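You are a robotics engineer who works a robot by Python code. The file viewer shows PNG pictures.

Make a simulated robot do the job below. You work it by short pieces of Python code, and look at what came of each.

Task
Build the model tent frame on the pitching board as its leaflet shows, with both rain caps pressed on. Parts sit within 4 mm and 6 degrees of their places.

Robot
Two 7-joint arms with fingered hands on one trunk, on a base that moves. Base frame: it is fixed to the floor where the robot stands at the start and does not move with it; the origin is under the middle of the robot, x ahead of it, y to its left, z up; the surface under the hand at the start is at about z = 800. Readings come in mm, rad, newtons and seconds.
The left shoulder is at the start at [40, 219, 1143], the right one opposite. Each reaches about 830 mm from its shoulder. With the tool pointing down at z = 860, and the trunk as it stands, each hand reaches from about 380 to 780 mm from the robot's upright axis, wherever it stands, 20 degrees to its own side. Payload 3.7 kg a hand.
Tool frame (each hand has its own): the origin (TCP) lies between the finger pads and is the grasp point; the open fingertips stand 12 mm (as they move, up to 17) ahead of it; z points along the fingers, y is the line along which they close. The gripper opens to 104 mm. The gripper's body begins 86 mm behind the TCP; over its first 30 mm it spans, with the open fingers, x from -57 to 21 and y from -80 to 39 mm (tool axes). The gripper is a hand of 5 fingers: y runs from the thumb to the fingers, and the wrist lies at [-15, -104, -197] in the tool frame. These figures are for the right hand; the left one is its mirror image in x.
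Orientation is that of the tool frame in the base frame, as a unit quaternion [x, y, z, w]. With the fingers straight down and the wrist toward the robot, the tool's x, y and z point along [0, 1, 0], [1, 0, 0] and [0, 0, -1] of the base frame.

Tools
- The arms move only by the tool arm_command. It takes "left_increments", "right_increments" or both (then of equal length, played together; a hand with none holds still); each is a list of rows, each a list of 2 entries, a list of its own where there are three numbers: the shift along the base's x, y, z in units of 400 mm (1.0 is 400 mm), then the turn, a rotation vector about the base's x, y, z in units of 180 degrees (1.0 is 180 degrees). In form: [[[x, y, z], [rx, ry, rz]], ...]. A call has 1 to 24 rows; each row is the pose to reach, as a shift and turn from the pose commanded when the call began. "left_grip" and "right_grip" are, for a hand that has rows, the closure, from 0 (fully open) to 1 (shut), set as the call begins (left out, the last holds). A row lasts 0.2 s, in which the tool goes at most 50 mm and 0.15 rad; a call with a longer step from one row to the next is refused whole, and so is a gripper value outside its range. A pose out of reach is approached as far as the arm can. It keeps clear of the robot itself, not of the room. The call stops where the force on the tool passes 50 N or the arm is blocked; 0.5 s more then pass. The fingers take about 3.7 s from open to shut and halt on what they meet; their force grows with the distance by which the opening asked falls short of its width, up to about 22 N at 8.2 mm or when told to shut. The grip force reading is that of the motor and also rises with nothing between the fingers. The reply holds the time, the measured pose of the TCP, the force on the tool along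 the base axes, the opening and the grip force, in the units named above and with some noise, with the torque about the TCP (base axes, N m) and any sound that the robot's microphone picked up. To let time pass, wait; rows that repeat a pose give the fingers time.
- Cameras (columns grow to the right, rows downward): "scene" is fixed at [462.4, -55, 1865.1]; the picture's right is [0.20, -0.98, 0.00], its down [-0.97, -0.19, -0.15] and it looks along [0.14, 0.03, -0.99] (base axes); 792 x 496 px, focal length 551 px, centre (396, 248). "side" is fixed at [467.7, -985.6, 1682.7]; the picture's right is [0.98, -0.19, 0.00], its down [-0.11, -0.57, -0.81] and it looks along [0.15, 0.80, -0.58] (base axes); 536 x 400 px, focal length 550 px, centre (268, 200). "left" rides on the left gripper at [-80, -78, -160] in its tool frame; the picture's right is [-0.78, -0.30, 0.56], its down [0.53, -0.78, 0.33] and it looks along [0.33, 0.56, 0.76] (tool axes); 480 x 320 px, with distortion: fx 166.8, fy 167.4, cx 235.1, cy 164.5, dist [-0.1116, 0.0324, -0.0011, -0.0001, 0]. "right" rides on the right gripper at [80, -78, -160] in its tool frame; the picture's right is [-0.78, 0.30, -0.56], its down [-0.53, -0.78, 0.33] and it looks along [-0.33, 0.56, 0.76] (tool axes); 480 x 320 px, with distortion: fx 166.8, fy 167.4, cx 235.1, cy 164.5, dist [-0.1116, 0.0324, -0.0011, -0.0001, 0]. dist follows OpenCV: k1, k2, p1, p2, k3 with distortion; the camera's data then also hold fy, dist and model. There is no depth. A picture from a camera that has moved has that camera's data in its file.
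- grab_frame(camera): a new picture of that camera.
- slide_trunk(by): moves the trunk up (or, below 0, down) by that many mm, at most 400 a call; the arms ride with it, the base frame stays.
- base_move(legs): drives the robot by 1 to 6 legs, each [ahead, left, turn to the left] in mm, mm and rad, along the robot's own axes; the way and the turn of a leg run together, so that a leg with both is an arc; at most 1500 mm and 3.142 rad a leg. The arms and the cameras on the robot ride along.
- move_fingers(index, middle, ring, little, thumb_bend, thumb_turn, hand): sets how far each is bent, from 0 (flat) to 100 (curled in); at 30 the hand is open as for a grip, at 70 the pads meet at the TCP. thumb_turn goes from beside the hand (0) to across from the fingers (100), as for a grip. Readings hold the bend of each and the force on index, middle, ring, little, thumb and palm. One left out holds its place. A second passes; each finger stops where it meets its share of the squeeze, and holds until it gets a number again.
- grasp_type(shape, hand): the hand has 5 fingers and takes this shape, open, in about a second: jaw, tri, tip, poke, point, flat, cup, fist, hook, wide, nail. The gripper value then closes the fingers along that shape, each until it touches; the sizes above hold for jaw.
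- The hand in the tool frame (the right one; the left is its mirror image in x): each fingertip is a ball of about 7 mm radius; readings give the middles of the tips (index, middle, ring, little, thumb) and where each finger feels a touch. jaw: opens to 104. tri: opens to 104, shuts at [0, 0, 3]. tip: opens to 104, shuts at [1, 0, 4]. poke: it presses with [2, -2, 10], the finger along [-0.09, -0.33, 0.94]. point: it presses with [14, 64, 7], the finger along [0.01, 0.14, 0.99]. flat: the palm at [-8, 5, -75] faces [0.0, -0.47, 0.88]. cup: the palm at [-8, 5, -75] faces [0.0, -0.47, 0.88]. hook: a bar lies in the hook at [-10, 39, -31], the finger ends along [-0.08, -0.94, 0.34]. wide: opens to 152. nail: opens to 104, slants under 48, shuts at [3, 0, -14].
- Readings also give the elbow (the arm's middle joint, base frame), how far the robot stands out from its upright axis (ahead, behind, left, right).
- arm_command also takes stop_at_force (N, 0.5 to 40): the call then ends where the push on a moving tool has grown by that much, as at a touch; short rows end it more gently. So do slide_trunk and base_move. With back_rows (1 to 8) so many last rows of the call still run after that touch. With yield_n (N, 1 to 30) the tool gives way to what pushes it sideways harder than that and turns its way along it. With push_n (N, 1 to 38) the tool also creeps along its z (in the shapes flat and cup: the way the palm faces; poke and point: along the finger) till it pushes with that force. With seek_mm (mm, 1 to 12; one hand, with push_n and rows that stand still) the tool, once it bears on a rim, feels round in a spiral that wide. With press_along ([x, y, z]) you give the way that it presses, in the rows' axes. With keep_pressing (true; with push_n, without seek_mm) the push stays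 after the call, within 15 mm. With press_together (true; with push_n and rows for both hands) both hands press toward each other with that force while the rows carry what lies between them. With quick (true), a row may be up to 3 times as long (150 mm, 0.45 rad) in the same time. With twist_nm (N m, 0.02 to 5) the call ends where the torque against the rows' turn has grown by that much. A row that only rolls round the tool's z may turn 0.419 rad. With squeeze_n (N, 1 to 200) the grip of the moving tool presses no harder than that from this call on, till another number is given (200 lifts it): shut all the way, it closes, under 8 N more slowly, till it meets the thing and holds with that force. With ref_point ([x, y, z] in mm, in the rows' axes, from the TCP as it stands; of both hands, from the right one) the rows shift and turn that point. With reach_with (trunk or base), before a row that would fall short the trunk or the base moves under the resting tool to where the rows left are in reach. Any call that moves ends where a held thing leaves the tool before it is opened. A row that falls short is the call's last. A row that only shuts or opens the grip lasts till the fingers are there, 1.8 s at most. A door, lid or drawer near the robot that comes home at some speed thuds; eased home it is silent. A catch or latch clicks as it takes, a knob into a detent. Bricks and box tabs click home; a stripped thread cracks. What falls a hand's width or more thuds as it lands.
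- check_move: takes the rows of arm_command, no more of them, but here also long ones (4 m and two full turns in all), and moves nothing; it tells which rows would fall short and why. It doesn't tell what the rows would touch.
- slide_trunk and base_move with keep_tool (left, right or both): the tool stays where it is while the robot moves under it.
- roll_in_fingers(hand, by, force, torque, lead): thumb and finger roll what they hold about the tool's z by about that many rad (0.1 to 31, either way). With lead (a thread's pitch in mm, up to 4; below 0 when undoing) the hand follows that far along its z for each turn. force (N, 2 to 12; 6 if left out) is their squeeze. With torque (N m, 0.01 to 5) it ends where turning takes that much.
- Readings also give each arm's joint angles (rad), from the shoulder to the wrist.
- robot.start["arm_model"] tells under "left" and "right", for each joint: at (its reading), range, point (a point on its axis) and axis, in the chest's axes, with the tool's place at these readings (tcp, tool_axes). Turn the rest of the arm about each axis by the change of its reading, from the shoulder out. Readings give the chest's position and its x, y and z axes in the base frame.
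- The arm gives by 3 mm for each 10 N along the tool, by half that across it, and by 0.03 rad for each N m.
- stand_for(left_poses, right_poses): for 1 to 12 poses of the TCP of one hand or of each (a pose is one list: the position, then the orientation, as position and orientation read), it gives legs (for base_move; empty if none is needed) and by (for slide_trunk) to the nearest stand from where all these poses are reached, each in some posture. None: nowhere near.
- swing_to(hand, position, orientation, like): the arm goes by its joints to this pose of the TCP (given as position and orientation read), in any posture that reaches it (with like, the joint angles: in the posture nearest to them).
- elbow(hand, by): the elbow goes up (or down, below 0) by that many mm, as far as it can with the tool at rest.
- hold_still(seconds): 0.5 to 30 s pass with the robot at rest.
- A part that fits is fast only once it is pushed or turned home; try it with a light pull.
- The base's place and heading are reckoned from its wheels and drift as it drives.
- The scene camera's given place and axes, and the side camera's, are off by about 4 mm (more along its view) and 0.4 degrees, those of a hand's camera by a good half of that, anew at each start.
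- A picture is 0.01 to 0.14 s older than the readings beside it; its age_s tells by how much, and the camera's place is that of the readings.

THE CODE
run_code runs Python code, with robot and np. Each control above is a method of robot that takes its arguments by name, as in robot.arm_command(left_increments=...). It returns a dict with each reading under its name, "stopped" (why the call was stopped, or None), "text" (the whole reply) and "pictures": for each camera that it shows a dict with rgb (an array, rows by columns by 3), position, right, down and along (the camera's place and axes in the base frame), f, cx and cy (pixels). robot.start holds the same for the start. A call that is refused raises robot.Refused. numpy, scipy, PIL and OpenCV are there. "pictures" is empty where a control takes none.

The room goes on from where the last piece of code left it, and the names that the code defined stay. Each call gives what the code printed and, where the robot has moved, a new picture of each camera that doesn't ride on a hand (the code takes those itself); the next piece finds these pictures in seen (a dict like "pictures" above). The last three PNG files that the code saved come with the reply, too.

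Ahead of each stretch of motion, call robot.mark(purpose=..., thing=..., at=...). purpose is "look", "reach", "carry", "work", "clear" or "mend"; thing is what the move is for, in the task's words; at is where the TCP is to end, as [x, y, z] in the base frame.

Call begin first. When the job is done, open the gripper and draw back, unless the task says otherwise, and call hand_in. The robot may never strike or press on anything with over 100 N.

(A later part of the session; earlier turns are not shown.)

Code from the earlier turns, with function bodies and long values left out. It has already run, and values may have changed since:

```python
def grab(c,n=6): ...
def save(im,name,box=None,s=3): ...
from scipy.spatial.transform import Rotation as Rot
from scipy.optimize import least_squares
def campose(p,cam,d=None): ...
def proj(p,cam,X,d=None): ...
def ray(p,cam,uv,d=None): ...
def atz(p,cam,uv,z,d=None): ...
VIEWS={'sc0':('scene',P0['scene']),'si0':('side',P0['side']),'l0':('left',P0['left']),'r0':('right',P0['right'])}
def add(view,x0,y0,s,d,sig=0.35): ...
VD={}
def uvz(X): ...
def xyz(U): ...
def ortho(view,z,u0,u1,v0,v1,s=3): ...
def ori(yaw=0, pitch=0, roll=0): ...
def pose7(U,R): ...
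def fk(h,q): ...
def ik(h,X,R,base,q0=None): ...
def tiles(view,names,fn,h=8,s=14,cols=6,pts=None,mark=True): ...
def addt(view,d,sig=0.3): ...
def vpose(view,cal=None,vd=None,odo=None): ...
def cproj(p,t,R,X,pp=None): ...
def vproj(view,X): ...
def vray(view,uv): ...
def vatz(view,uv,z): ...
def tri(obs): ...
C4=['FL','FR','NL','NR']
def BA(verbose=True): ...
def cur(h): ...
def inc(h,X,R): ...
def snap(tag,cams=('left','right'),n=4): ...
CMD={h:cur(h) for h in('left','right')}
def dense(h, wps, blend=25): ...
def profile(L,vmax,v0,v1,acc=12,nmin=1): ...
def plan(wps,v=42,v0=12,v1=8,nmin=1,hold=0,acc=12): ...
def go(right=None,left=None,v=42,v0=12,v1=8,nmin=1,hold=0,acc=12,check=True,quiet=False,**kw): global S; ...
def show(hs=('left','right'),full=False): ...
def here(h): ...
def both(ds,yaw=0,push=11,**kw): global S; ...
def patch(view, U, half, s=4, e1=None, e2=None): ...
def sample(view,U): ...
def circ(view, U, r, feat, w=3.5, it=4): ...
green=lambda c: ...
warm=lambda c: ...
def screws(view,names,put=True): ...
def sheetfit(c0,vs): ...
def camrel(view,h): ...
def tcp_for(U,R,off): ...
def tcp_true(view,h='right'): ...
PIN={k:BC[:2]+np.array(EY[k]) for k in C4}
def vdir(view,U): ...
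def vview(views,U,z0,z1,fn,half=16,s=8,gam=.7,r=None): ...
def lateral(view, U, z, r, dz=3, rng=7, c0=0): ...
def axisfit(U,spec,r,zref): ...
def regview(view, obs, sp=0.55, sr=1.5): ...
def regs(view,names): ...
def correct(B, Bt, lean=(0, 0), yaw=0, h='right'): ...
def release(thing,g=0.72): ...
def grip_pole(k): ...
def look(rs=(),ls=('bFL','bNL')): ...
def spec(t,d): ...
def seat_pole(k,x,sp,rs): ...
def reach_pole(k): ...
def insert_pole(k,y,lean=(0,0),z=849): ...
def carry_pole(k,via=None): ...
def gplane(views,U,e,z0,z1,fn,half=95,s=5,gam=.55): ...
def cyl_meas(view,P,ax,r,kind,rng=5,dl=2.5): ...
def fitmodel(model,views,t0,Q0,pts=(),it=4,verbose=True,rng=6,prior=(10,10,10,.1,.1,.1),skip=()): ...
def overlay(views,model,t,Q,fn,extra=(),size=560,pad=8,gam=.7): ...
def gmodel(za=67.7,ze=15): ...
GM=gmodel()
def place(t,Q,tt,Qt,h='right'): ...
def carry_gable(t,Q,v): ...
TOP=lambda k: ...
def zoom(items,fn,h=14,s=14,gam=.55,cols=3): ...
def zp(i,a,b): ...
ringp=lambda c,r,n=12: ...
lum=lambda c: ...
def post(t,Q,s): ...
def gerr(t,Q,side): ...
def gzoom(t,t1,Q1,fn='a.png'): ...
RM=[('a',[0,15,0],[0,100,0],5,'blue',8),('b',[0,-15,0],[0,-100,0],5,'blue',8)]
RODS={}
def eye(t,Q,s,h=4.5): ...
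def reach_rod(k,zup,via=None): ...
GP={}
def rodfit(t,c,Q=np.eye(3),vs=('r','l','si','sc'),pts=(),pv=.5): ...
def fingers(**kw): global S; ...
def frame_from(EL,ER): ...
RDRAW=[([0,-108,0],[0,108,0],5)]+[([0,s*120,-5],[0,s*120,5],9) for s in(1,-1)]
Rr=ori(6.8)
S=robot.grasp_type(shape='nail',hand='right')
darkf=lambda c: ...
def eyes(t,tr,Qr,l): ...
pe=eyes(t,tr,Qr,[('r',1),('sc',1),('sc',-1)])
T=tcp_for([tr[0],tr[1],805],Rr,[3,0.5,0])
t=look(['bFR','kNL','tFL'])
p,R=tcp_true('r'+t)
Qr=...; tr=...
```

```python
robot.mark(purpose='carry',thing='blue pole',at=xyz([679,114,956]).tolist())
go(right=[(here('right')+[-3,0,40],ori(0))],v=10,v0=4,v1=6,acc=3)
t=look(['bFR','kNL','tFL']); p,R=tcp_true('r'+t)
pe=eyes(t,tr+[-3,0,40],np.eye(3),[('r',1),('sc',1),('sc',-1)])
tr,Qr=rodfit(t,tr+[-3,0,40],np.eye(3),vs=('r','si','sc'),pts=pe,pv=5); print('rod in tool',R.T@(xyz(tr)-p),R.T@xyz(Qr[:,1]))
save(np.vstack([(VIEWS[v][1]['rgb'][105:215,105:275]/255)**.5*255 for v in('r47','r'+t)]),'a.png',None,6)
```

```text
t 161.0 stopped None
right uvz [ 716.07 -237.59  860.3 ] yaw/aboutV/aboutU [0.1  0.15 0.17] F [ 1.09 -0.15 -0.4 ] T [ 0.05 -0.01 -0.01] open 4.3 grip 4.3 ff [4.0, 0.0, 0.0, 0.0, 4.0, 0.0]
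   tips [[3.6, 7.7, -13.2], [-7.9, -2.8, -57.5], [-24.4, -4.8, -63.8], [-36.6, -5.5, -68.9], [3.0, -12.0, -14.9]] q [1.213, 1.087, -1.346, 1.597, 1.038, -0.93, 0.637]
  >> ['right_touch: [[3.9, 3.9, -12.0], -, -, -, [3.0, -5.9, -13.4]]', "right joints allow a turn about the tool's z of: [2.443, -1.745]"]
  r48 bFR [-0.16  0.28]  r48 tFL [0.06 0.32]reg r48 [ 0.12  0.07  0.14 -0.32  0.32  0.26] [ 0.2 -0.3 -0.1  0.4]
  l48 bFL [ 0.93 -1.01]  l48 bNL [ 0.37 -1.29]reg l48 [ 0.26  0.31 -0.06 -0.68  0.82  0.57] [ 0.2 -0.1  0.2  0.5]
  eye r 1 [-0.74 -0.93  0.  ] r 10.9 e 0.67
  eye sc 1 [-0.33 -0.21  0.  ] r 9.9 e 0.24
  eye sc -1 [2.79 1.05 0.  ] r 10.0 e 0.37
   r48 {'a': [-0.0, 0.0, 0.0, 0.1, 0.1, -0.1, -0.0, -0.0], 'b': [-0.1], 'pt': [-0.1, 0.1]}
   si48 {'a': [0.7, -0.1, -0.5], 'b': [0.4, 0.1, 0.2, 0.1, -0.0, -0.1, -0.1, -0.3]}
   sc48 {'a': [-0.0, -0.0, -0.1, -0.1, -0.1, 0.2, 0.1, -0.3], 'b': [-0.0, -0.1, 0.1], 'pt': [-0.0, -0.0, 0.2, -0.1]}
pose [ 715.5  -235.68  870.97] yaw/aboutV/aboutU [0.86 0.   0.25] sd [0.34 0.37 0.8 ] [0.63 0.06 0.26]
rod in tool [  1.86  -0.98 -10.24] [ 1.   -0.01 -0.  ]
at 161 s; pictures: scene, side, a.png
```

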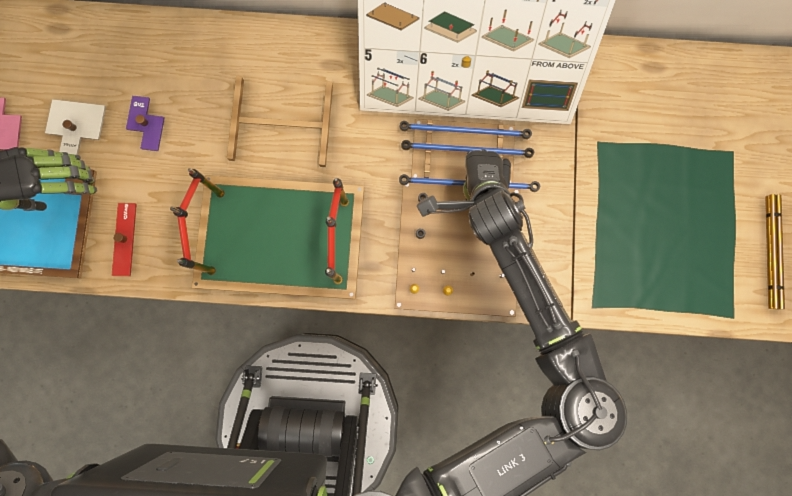

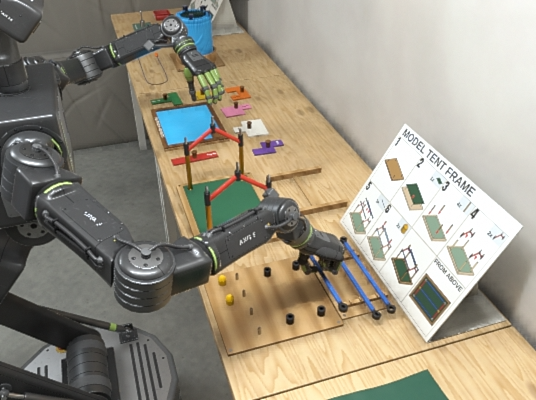

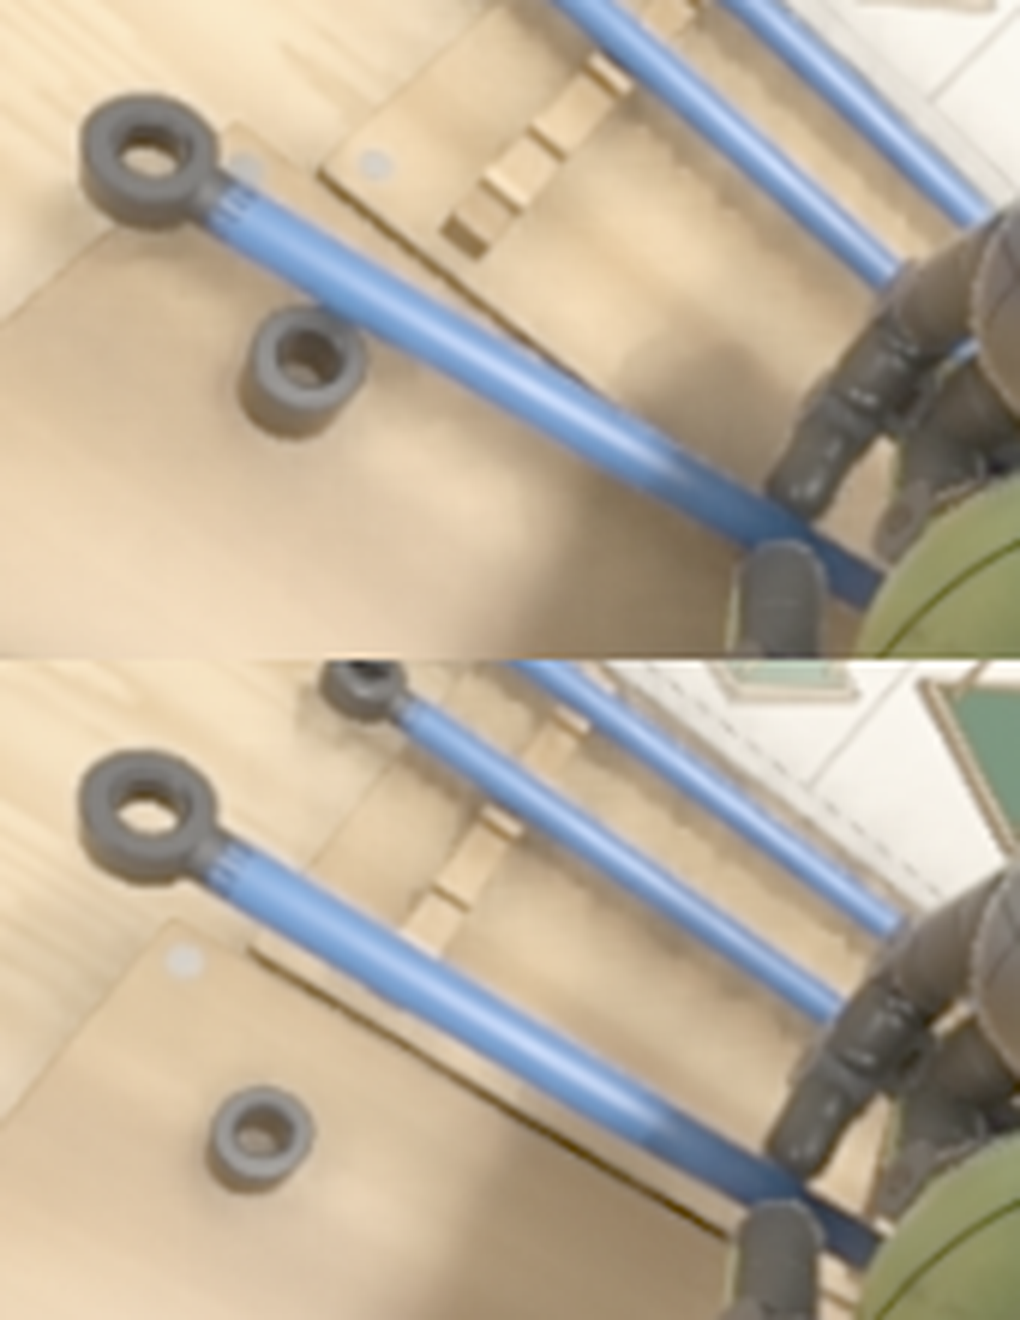

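```python
GT={s+k:GP[s][0]+GP[s][1]@np.array(p) for s in 'LR' for k,p in dict(N=[0,75,56],F=[0,-75,56],M=[0,0,106]).items()}
for k in GT: GT[k][2]=1031 if k[1]=='M' else 981
print(GT)
def rod_target(k,dz):
    c,Q=frame_from(GT['L'+k],GT['R'+k]); return c+[0,0,dz],Q
tt,Qt=rod_target('F',13); Tn,Rn=place(tr,Qr,tt,Qt); h0=here('right')
go(right=[([h0[0]-5,h0[1]+30,1000],None,55),([Tn[0]+16,Tn[1]-60,1000],Rn,40),([Tn[0],Tn[1],995],Rn,10),(Tn,Rn)],v=32,v0=6,v1=4,acc=5)
t=look(['bFR','bFL'])
pe=eyes(t,tt,Qt,[('r',1),('sc',1),('sc',-1)])
tr,Qr=rodfit(t,tt,Qt,pv=2)
def rerr(k):
    for s,n in((1,'L'),(-1,'R')): print(n,'eye centre - pin tip',tr+Qr@[0,s*120,0]-GT[n+k])
rerr('F')
overlay([c+t for c in('r','l','si','sc')],RDRAW,tr,Qr,'b.png',extra=[GT['LF'],GT['RF']],size=650)
def rzoom(t,k,fn='a.png'): zoom([(v+t,eye(tr,Qr,s)+[GT[('L' if s>0 else 'R')+k]]) for v,s in [('r',1),('l',1),('sc',1),('si',1),('r',-1),('l',-1),('sc',-1),('si',-1)]],fn,h=16,s=11,cols=4)
rzoom(t,'F')
```

```text
{'LN': array([527.57, 236.64, 981.  ]), 'LF': array([677.56, 236.99, 981.  ]), 'LM': array([ 602.82,  236.35, 1031.  ]), 'RN': array([527.6 ,  -4.49, 981.  ]), 'RF': array([677.6 ,  -4.61, 981.  ]), 'RM': array([ 602.77,   -4.97, 1031.  ])}
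t 165.8 stopped None
right uvz [679.65 114.01 984.6 ] yaw/aboutV/aboutU [-0.79  0.27 -0.39] F [ 0.34  0.26 -0.8 ] T [-0.06 -0.01  0.03] open 4.3 grip 5.2 ff [3.9, 0.0, 0.0, 0.0, 3.9, 0.1]
   tips [[3.6, 7.7, -13.2], [-7.9, -2.8, -57.5], [-24.4, -4.8, -63.8], [-36.6, -5.5, -68.9], [3.0, -12.0, -14.9]] q [1.532, 0.302, -1.386, 1.682, 0.918, -1.613, 1.321]
  >> ['right_touch: [[4.2, 2.5, -12.2], -, -, -, [2.9, -6.1, -12.8]]', "right joints allow a turn about the tool's z of: [1.745, -2.443]"]
  r49 bFL [-2.66  1.88]reg r49 [ 1.05 -0.48  0.64  0.93  4.23  0.76] [ 1.1 -0.5]
  l49 bFL [1.5  0.29]  l49 bNL [1.65 0.47]reg l49 [ 0.45 -0.3  -0.33  0.78  1.77 -0.4 ] [ 0.   0.1  0.6 -0.4]
  eye r 1 [ 1.74 -2.    0.  ] r 10.7 e 0.59
  eye sc 1 [0.59 2.37 0.  ] r 9.7 e 0.51
  eye sc -1 [-0.42  1.91  0.  ] r 10.2 e 0.27
   r49 {'a': [0.5, 0.5, 0.4, 0.4, 0.4, 0.3, 0.2, 0.2], 'b': [-0.8]}
   l49 {'a': [0.0, -0.0, 0.3, -0.0, -0.5, -0.4, -0.3, -0.3], 'b': [-0.4]}
   si49 {'a': [-0.3, -0.6, -0.8, -0.5, -0.3, 0.2], 'b': [0.5, 1.5, 1.3, 0.5, 0.4, 0.2, 0.1, 0.2]}
   sc49 {'a': [-0.8, -0.8, -1.0, -0.8], 'b': [0.3, 0.0, 0.1, -0.1, -0.2, -0.3]}
pose [676.98 116.19 996.46] yaw/aboutV/aboutU [-0.79  0.01 -1.29] sd [0.28 2.   0.54] [0.51 0.06 0.25]
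L eye centre - pin tip [ 1.06 -0.84 12.75]
R eye centre - pin tip [-2.26  0.84 18.16]
at 166 s; pictures: scene, side, b.png, a.png
```

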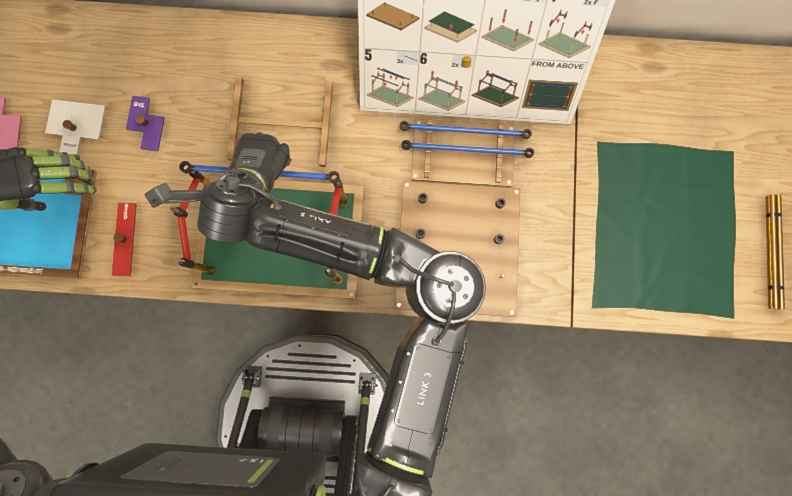

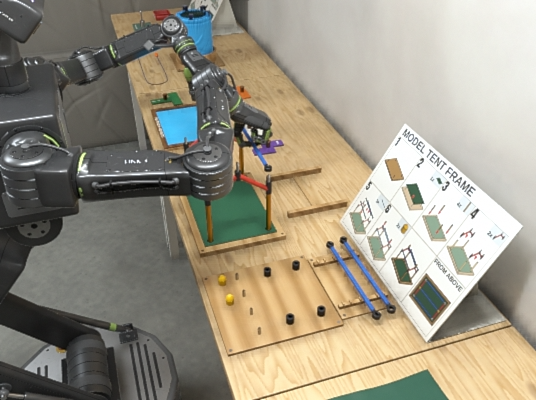

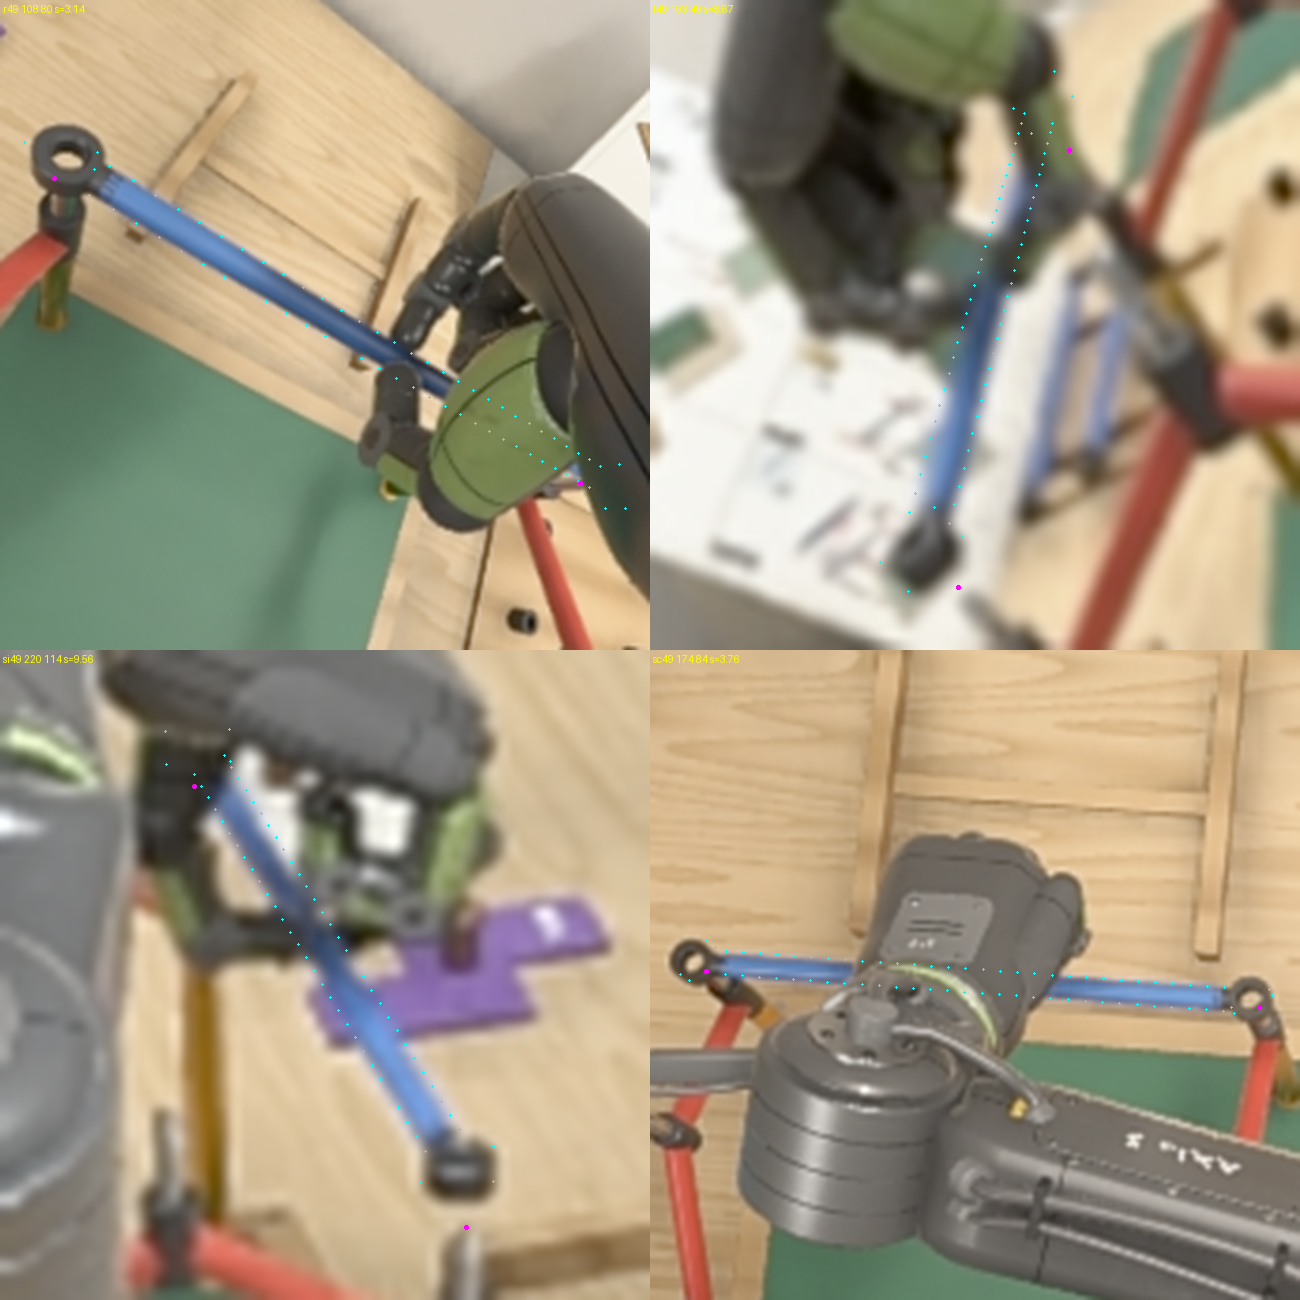

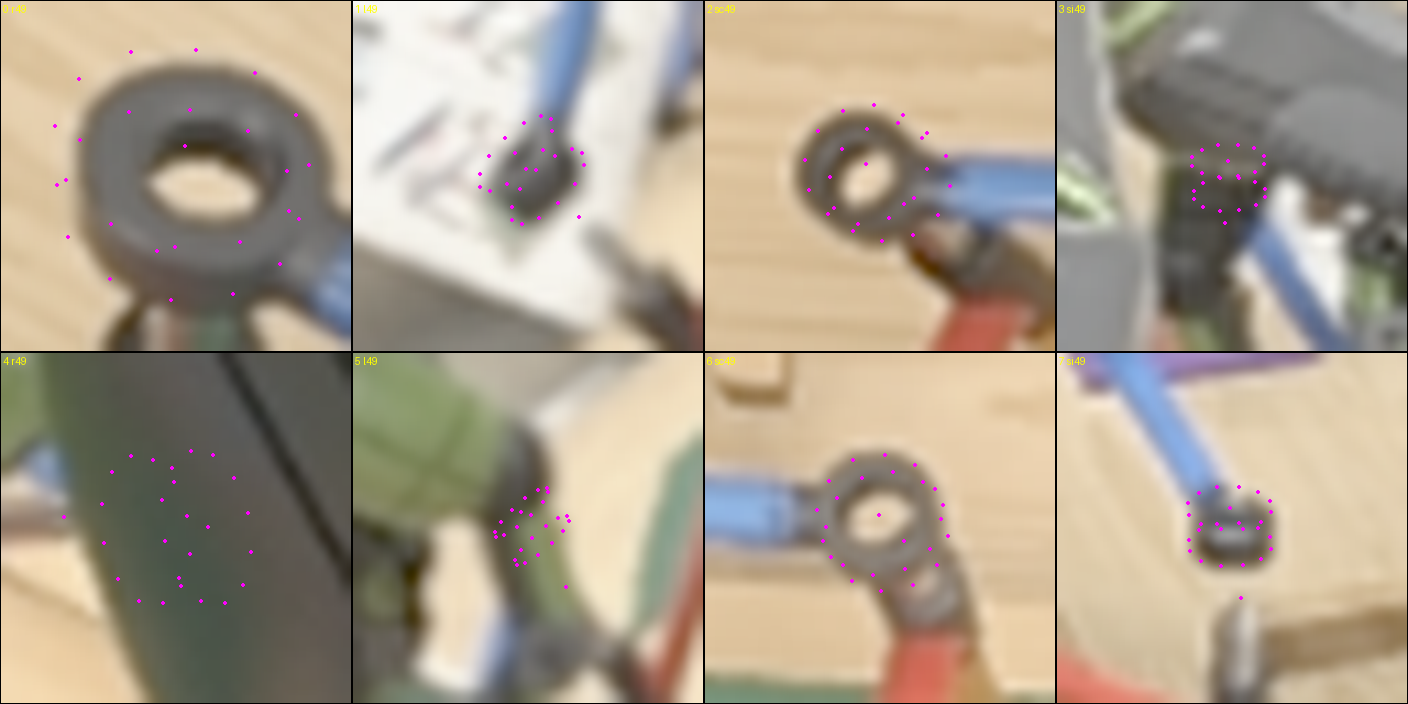

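```python
def regcyl(view,cyls,obs=(),it=3):
    # register a hand view on known cylinders (A,B,r,kind,n) and known points
    sc=np.array([1,1,1,1e-3,1e-3,1e-3]); p=VIEWS[view][1]; VD[view]=np.zeros(6)
    for n in range(it):
        M=[]
        for A_,B_,r,kind,N in cyls:
            ax=(B_-A_)/np.linalg.norm(B_-A_)
            for s in np.linspace(0,1,N):
                P_=A_+(B_-A_)*s; m=cyl_meas(view,P_,ax,r,kind,4 if n==0 else 2.5)
                if m is None: continue
                c0,l,mm=m; uv=vproj(view,xyz(np.array([P_+c0*l,P_+c0*l+ax]))); d=uv[1]-uv[0]; nn=np.array([-d[1],d[0]])/np.linalg.norm(d)
                M.append((xyz(P_),uv[0],nn,.3+.3/mm))
        X=np.array([m[0] for m in M]);UV=np.array([m[1] for m in M]);NN=np.array([m[2] for m in M]);SG=np.array([m[3] for m in M])
        def f(x):
            t_,R_=vpose(view,None,x*sc)
            return np.concatenate([((cproj(p,t_,R_,X)-UV)*NN).sum(1)/SG]+[(cproj(p,t_,R_,a)-b)/c for a,b,c in obs]+[x[:3]/.7,x[3:]/1.5])
        r=least_squares(f,VD[view]/sc,loss='soft_l1',f_scale=1.5); VD[view]=r.x*sc
    print('regcyl',view,r.x,len(M),'rms %.2f'%np.sqrt(np.mean(r.fun[:len(M)]**2)))
def gcyls():
    L=[]
    for s in 'LR':
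        t_,Q_=GP[s]
        for nm,a,b,r,kind,N in GM: L.append((t_+Q_@a,t_+Q_@b,r,kind,N))
    for k in C4: L.append((np.r_[PIN[k],835],np.r_[PIN[k],905],6.2,'any',3))
    return L
def lens(view,U):
    cam,p=VIEWS[view]; uv=vproj(view,xyz(U)); mm=1/np.linalg.norm(vproj(view,xyz(U+[0,1,0]))-uv)
    from scipy.ndimage import map_coordinates,label
    a=np.arange(-8,8.01,.1)/mm; Xg,Yg=np.meshgrid(a+uv[0],a+uv[1]); I=map_coordinates(p['rgb'][...,1],[Yg-.5,Xg-.5],order=3)
    rr=np.hypot(Xg-uv[0],Yg-uv[1])*mm; i=np.argmax(np.where(rr<3.5,I,0)); hi=I.ravel()[i]; lo=np.percentile(I[rr<8],40)
    lab,n=label(I>(hi+lo)/2); m=lab==lab.ravel()[i]; ok=hi-lo>25 and not(m[0].any() or m[-1].any() or m[:,0].any() or m[:,-1].any())
    return np.array([Xg[m].mean(),Yg[m].mean()]) if ok else None
def rodpose(t,tt,Qt,k):
    regcyl('r'+t,gcyls()); regcyl('l'+t,gcyls())
    a,b=fitmodel(RM,[v+t for v in('r','l','si','sc')],tt,Qt,prior=(10,2,10,.1,.001,.1),rng=8,verbose=False)
    pe=[]
    for v,s in [('r',1),('sc',1),('sc',-1)]:
        uv=lens(v+t,a+b@[0,s*120,0])
        if uv is not None: pe.append((v+t,[0,s*120,0],uv,.2 if v=='sc' else .4))
    return fitmodel(RM,[v+t for v in('r','l','si','sc')],a,b,prior=(10,4,10,.1,.001,.1),pts=pe,rng=4)
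tr,Qr=rodpose(t,tt,Qt,'F'); rerr('F'); rzoom(t,'F')
```

```text
regcyl r49 [-0.8  -1.44 -1.32  0.58 -1.43  0.4 ] 27 rms 0.44
regcyl l49 [ 0.44 -0.51 -0.03  1.17  1.47  0.38] 51 rms 0.39
   r49 {'a': [0.0, -0.0, -0.1, -0.0, 0.0, -0.0, -0.0, -0.0], 'b': [0.0], 'pt': [0.5, 0.1]}
   l49 {'a': [0.2, 0.2, 0.5, 0.1, -0.3, -0.3, -0.2, -0.1], 'b': [-0.7, -0.6]}
   si49 {'a': [0.1, -0.0, -0.2, 0.1, 0.3, 0.8], 'b': [0.1, 1.5, 1.1, 0.4, 0.4, 0.2, 0.1, 0.2]}
   sc49 {'a': [0.0, 0.1, 0.0, 0.1], 'b': [0.2, -0.1, 0.1, -0.1, -0.0, -0.1], 'pt': [-0.0, 0.1, -0.2, 0.1]}
pose [676.52 117.14 996.58] yaw/aboutV/aboutU [-0.3   0.   -0.86] sd [0.21 0.3  0.47] [0.34 0.06 0.14]
L eye centre - pin tip [-0.42  0.14 13.78]
R eye centre - pin tip [-1.7   1.77 17.37]
at 166 s; pictures: a.png
```

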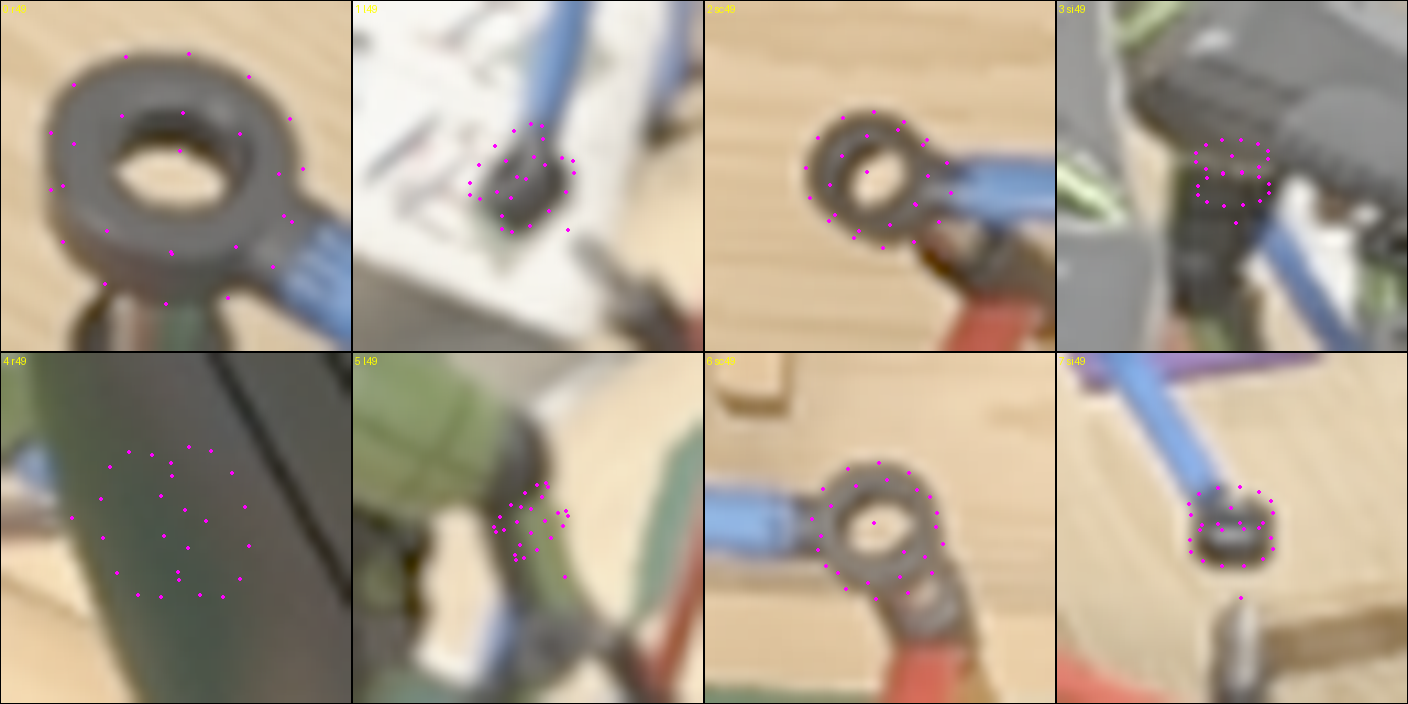

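```python
tt,Qt=rod_target('F',7); Tn,Rn=place(tr,Qr,tt,Qt)
go(right=[(Tn,Rn)],v=4,v0=3,v1=3)
t=look([],[])
tr,Qr=rodpose(t,tt,Qt,'F'); rerr('F'); rzoom(t,'F')
```

```text
t 166.7 stopped None
right uvz [680.03 113.86 975.9 ] yaw/aboutV/aboutU [-0.79 -0.03  0.49] F [-0.17  0.22  0.6 ] T [-0.01  0.    0.  ] open 4.3 grip 5.1 ff [3.9, 0.0, 0.0, 0.0, 3.9, 0.1]
   tips [[3.6, 7.7, -13.2], [-7.9, -2.8, -57.5], [-24.4, -4.8, -63.8], [-36.6, -5.5, -68.9], [3.0, -12.0, -14.9]] q [1.513, 0.316, -1.389, 1.696, 0.899, -1.592, 1.333]
  >> ['right_touch: [[3.9, 3.2, -12.1], -, -, -, [3.1, -6.3, -12.8]]', "right joints allow a turn about the tool's z of: [1.92, -2.443]"]
regcyl r50 [ 0.66 -0.71 -0.67  0.92 -0.18 -2.95] 27 rms 0.68
regcyl l50 [ 0.48 -0.39 -0.07  0.87  1.46  0.25] 50 rms 0.42
   r50 {'a': [0.0, 0.1, -0.0, -0.0, 0.0, -0.0, -0.1, -0.1], 'b': [-0.2], 'pt': [0.5, -0.1]}
   l50 {'a': [0.7, 0.1, -0.2, -0.3, -0.2, 0.1, 0.1, -0.1], 'b': [-0.3, -0.1]}
   si50 {'a': [0.4, -0.0, -0.2, -0.0, 0.3], 'b': [0.4, 0.3, 0.0, 0.1, 0.1, 0.2]}
   sc50 {'a': [0.4, 0.1, -0.1, 0.1, 0.0], 'b': [0.5, 0.0, 0.2, -0.0, 0.1, -0.1], 'pt': [0.0, 0.2, -0.2, 0.7]}
pose [677.54 115.86 989.05] yaw/aboutV/aboutU [-0.29  0.   -0.19] sd [0.21 0.31 0.43] [0.31 0.06 0.15]
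L eye centre - pin tip [ 0.57 -1.13  7.65]
R eye centre - pin tip [-0.66  0.47  8.44]
at 167 s; pictures: scene, side, a.png
```

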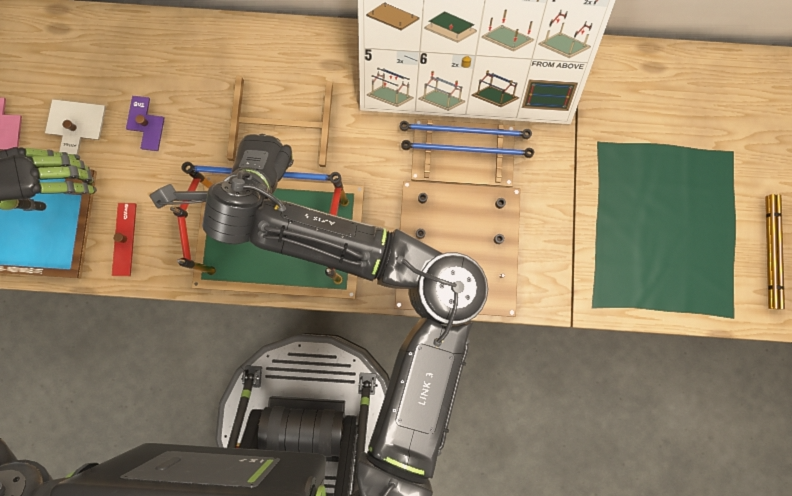

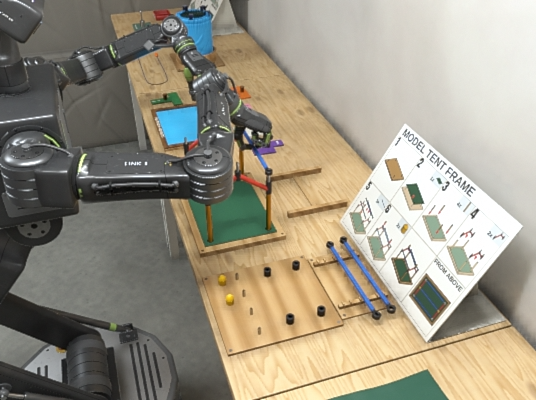

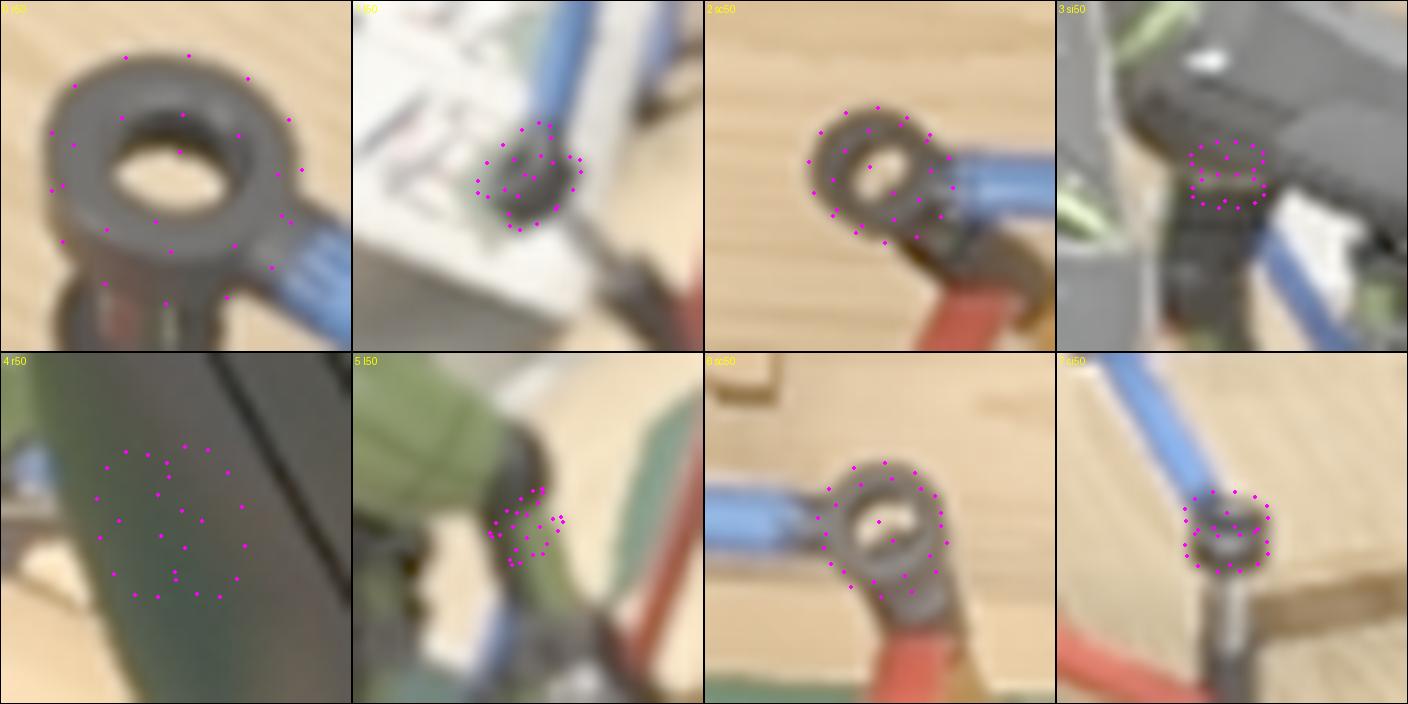

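```python
h0=here('right')+[0,.3,0]
go(right=[(h0+[0,0,-22],None)],v=3,v0=2,v1=2,acc=1,stop_at_force=3)
t=look([],[])
tt,Qt=rod_target('F',-14); tr,Qr=rodfit(t,tt,Qt); rerr('F'); rzoom(t,'F')
```

```text
t 169.4 stopped stopped in row 9 (right hand): the force on the tool changed by as much as was asked; the commanded pose now lies on the row's line, as far along as the tool got
right uvz [679.93 113.07 955.6 ] yaw/aboutV/aboutU [-0.87 -0.03  0.49] F [ 0.43 -0.56  1.8 ] T [ 0.01 -0.02  0.03] open 4.4 grip 5.2 ff [4.9, 0.1, 0.0, 0.1, 4.8, 0.0]
   tips [[3.2, 8.5, -13.5], [-7.9, -2.8, -57.5], [-24.4, -4.8, -63.8], [-36.6, -5.5, -68.9], [3.0, -12.0, -14.9]] q [1.473, 0.318, -1.408, 1.702, 0.86, -1.567, 1.347]
  >> ['right_touch: [[4.2, 3.1, -12.4], -, -, -, [3.3, -5.4, -13.1]]', "right joints allow a turn about the tool's z of: [1.92, -2.618]", "stopped in row 9 (right hand): the force on the tool changed by as much as was asked; the commanded pose now lies on the row's line, as far along as the tool got"]
   r51 {'a': [-0.6, -0.5, -0.5, -0.4, -0.3, -0.3, -0.3, -0.2], 'b': [0.6]}
   l51 {'a': [0.6, 0.4, 0.1, 0.2, 0.1, 0.0, 0.2, 0.5], 'b': [-0.3, -0.4, -1.0]}
   si51 {'a': [0.6, -0.0, 0.2, 0.6, 0.9], 'b': [-0.2, 0.2, 0.3, 0.2, 0.3, 0.4, 0.3, 0.5]}
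   sc51 {'a': [0.8, 0.7, 0.6, 0.9, 0.5], 'b': [0.1, -0.2, -0.3, -0.3, -0.2, -0.3]}
pose [676.71 116.19 969.52] yaw/aboutV/aboutU [ 0.22 -0.   -0.1 ] sd [0.3  0.5  0.57] [0.51 0.06 0.25]
L eye centre - pin tip [ -1.32  -0.8  -11.7 ]
R eye centre - pin tip [ -0.42   0.8  -11.27]
at 169 s; pictures: scene, side, a.png
```

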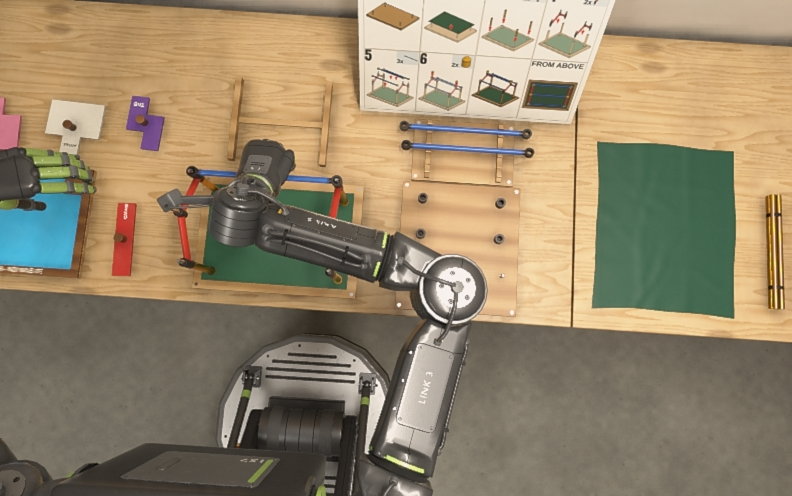

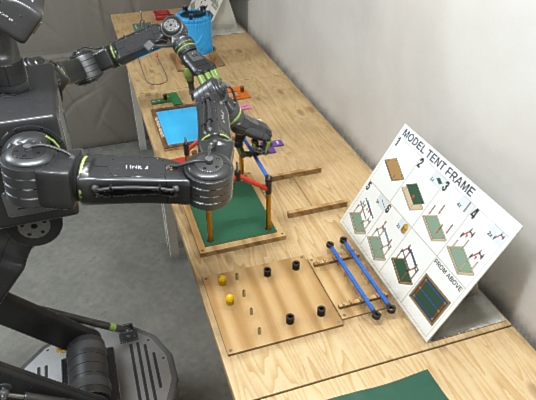

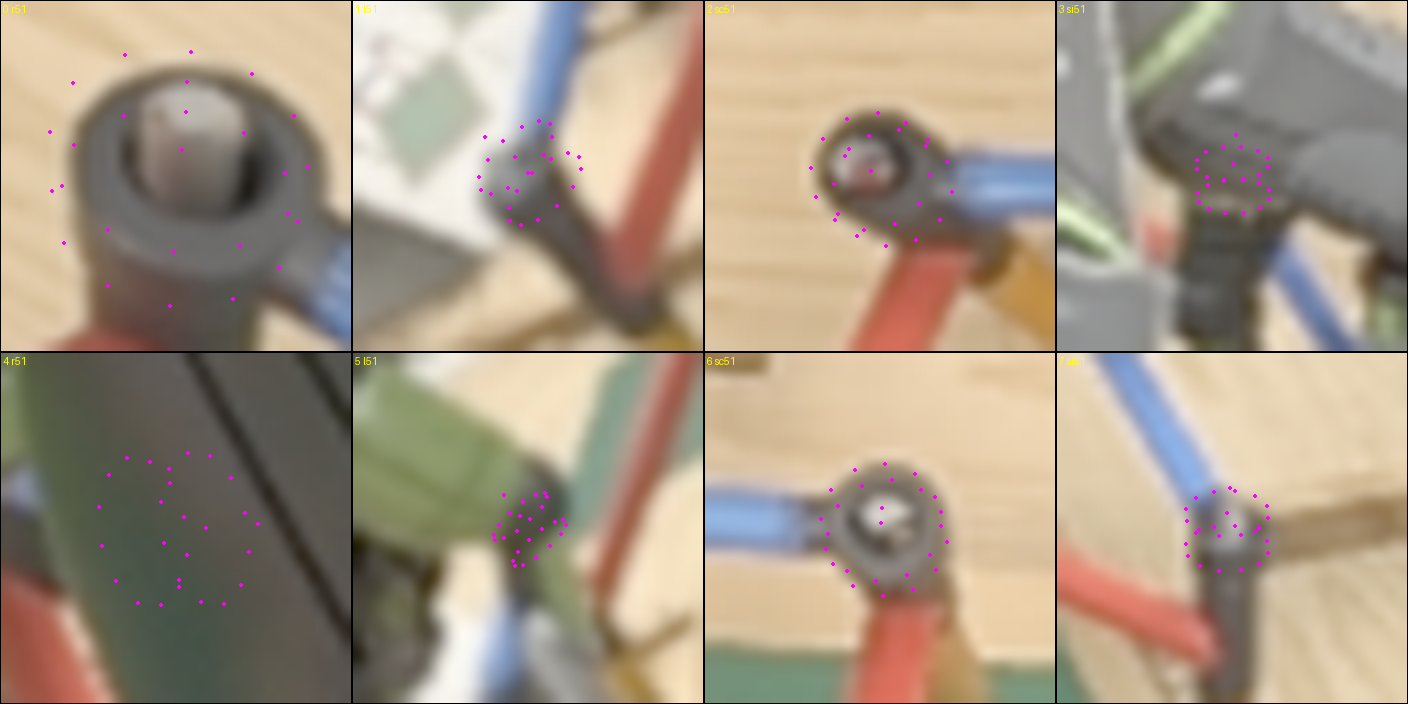

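```python
release('blue pole',0.76)
go(right=[(here('right')+[0,0,28],None,15),(here('right')+[14,-22,60],ori(0))],v=18,v0=8,v1=14,acc=6)
T=tcp_for(RODS['r2'][0],ori(0),[-2,-.7,3.1])
robot.mark(purpose='reach',thing='blue pole',at=xyz(T).tolist())
S=robot.grasp_type(shape='tri',hand='right'); show(['right'])
go(right=[([735,-30,1015],None,50),([T[0]-6,T[1]+5,900],None,40),(T+[0,0,18],None)],v=36,v0=10,v1=5,acc=7,nmin=15,right_grip=0.85)
t=look(['tFL','kNL'])
p,R=tcp_true('r'+t); print('true-cmd',uvz(p)-here('right'))
tr,Qr=rodfit(t,*RODS['r2'],vs=('r','si','sc')); print('rod in tool',R.T@(xyz(tr)-p))
a,b=rodfit(t,*rod_target('F',-14),vs=('l','si','sc'))
save((VIEWS['r'+t][1]['rgb']/255)**.6*255,'a.png',(100,100,320,280),5)
```

```text
>> ['left_mean force: [0.03, 0.08, -0.08]', 'right_mean force: [-0.1, -0.02, 0.56]', "right joints allow a turn about the tool's z of: [1.92, -2.618]"]
t 172.2 stopped None
right uvz [ 694.47   91.25 1016.8 ] yaw/aboutV/aboutU [0.27 0.   0.  ] F [-0.05 -0.4   0.1 ] T [-0.04  0.02 -0.02] open 24.8 grip 0.0 ff [0.0, 0.1, 0.1, 0.0, 0.0, 0.0]
   tips [[3.2, 20.5, -12.8], [-8.5, -3.6, -47.8], [-24.8, -6.7, -57.1], [-35.4, -8.1, -62.2], [2.8, -20.7, -13.7]] q [1.564, 0.353, -1.321, 1.656, 0.962, -1.611, 1.213]
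  >> ["right joints allow a turn about the tool's z of: [1.745, -2.269]"]
t 173.1 stopped None
right uvz [ 694.58   91.34 1016.6 ] yaw/aboutV/aboutU [0.27 0.   0.  ] F [-0.63  0.59  0.3 ] T [ 0.03  0.02 -0.02] open 94.2 grip 0.0 ff [0.1, 0.0, 0.0, 0.0, 0.1, 0.0]
   tips [[7.9, 56.6, 2.7], [-9.3, 52.9, 4.1], [-24.8, -6.7, -57.1], [-35.4, -8.1, -62.2], [0.6, -57.9, 1.9]] q [1.564, 0.353, -1.321, 1.656, 0.962, -1.611, 1.213]
t 177.2 stopped None
right uvz [ 795.23 -234.03  844.5 ] yaw/aboutV/aboutU [ 0.27  0.17 -0.15] F [ 1.   -0.03 -0.3 ] T [ 0.02 -0.   -0.01] open 16.5 grip 0.0 ff [0.0, 0.1, 0.1, 0.0, 0.0, 0.0]
   tips [[8.1, 13.6, 3.8], [-9.2, 14.6, 4.3], [-25.2, -6.6, -54.7], [-36.8, -7.7, -62.0], [0.1, -16.2, 3.4]] q [1.236, 0.831, -1.311, 1.18, 1.107, -0.888, 0.426]
  >> ["right joints allow a turn about the tool's z of: [1.571, -0.873]"]
  r52 tFL [ 1.28 -0.46]  r52 kNL [ 1.09 -0.24]reg r52 [-0.34  0.5  -0.79 -0.76 -0.99 -0.3 ] [-0.9  0.3  0.7 -0. ]
  l52 bFL [ 1.43 -0.05]  l52 bNL [ 1.24 -0.33]reg l52 [ 0.43 -0.07 -0.22  0.33  1.55  0.13] [ 0.1 -0.2  0.5  0.1]
true-cmd [-0.74 -0.52  1.15]
   r52 {'a': [0.1, 0.1, 0.1, 0.1, 0.0, -0.2, -0.0, -0.0], 'b': [0.3]}
   si52 {'a': [0.9, -0.6], 'b': [-0.1, 0.0, -0.1, -0.0, 0.1, -0.0, -0.0, 0.1]}
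   sc52 {'a': [-0.1, 0.1, 0.2, -0.0, 0.2, -0.1, -0.0, -0.2]}
pose [ 797.   -234.29  821.45] yaw/aboutV/aboutU [-0.61  0.01 -1.67] sd [0.92 0.5  1.95] [1.72 0.06 0.81]
rod in tool [-1.45  1.58 22.  ]
   l52 {'a': [-0.3, -0.1, -0.1, -0.2, -0.2, -0.2, 0.1, 0.5], 'b': [-0.0, -0.2, -0.0, -0.0, -0.1, 0.0, -0.1, 0.1]}
   si52 {'a': [0.5, 0.2, 0.1, 0.2, 0.3, 0.2, -0.4, -0.5], 'b': [0.1, -0.0, 0.0, -0.0, 0.0, 0.1, 0.0, 0.2]}
   sc52 {'a': [0.0, -0.0, 0.1, -0.1, 0.0, -0.1, 0.1, -0.1], 'b': [-0.1, 0.1, -0.0, 0.0, -0.0, 0.0, 0.1, -0.0]}
pose [677.73 116.19 967.14] yaw/aboutV/aboutU [ 0.1  -0.   -0.09] sd [0.18 0.5  0.34] [0.31 0.06 0.16]
at 177 s; pictures: scene, side, a.png
```

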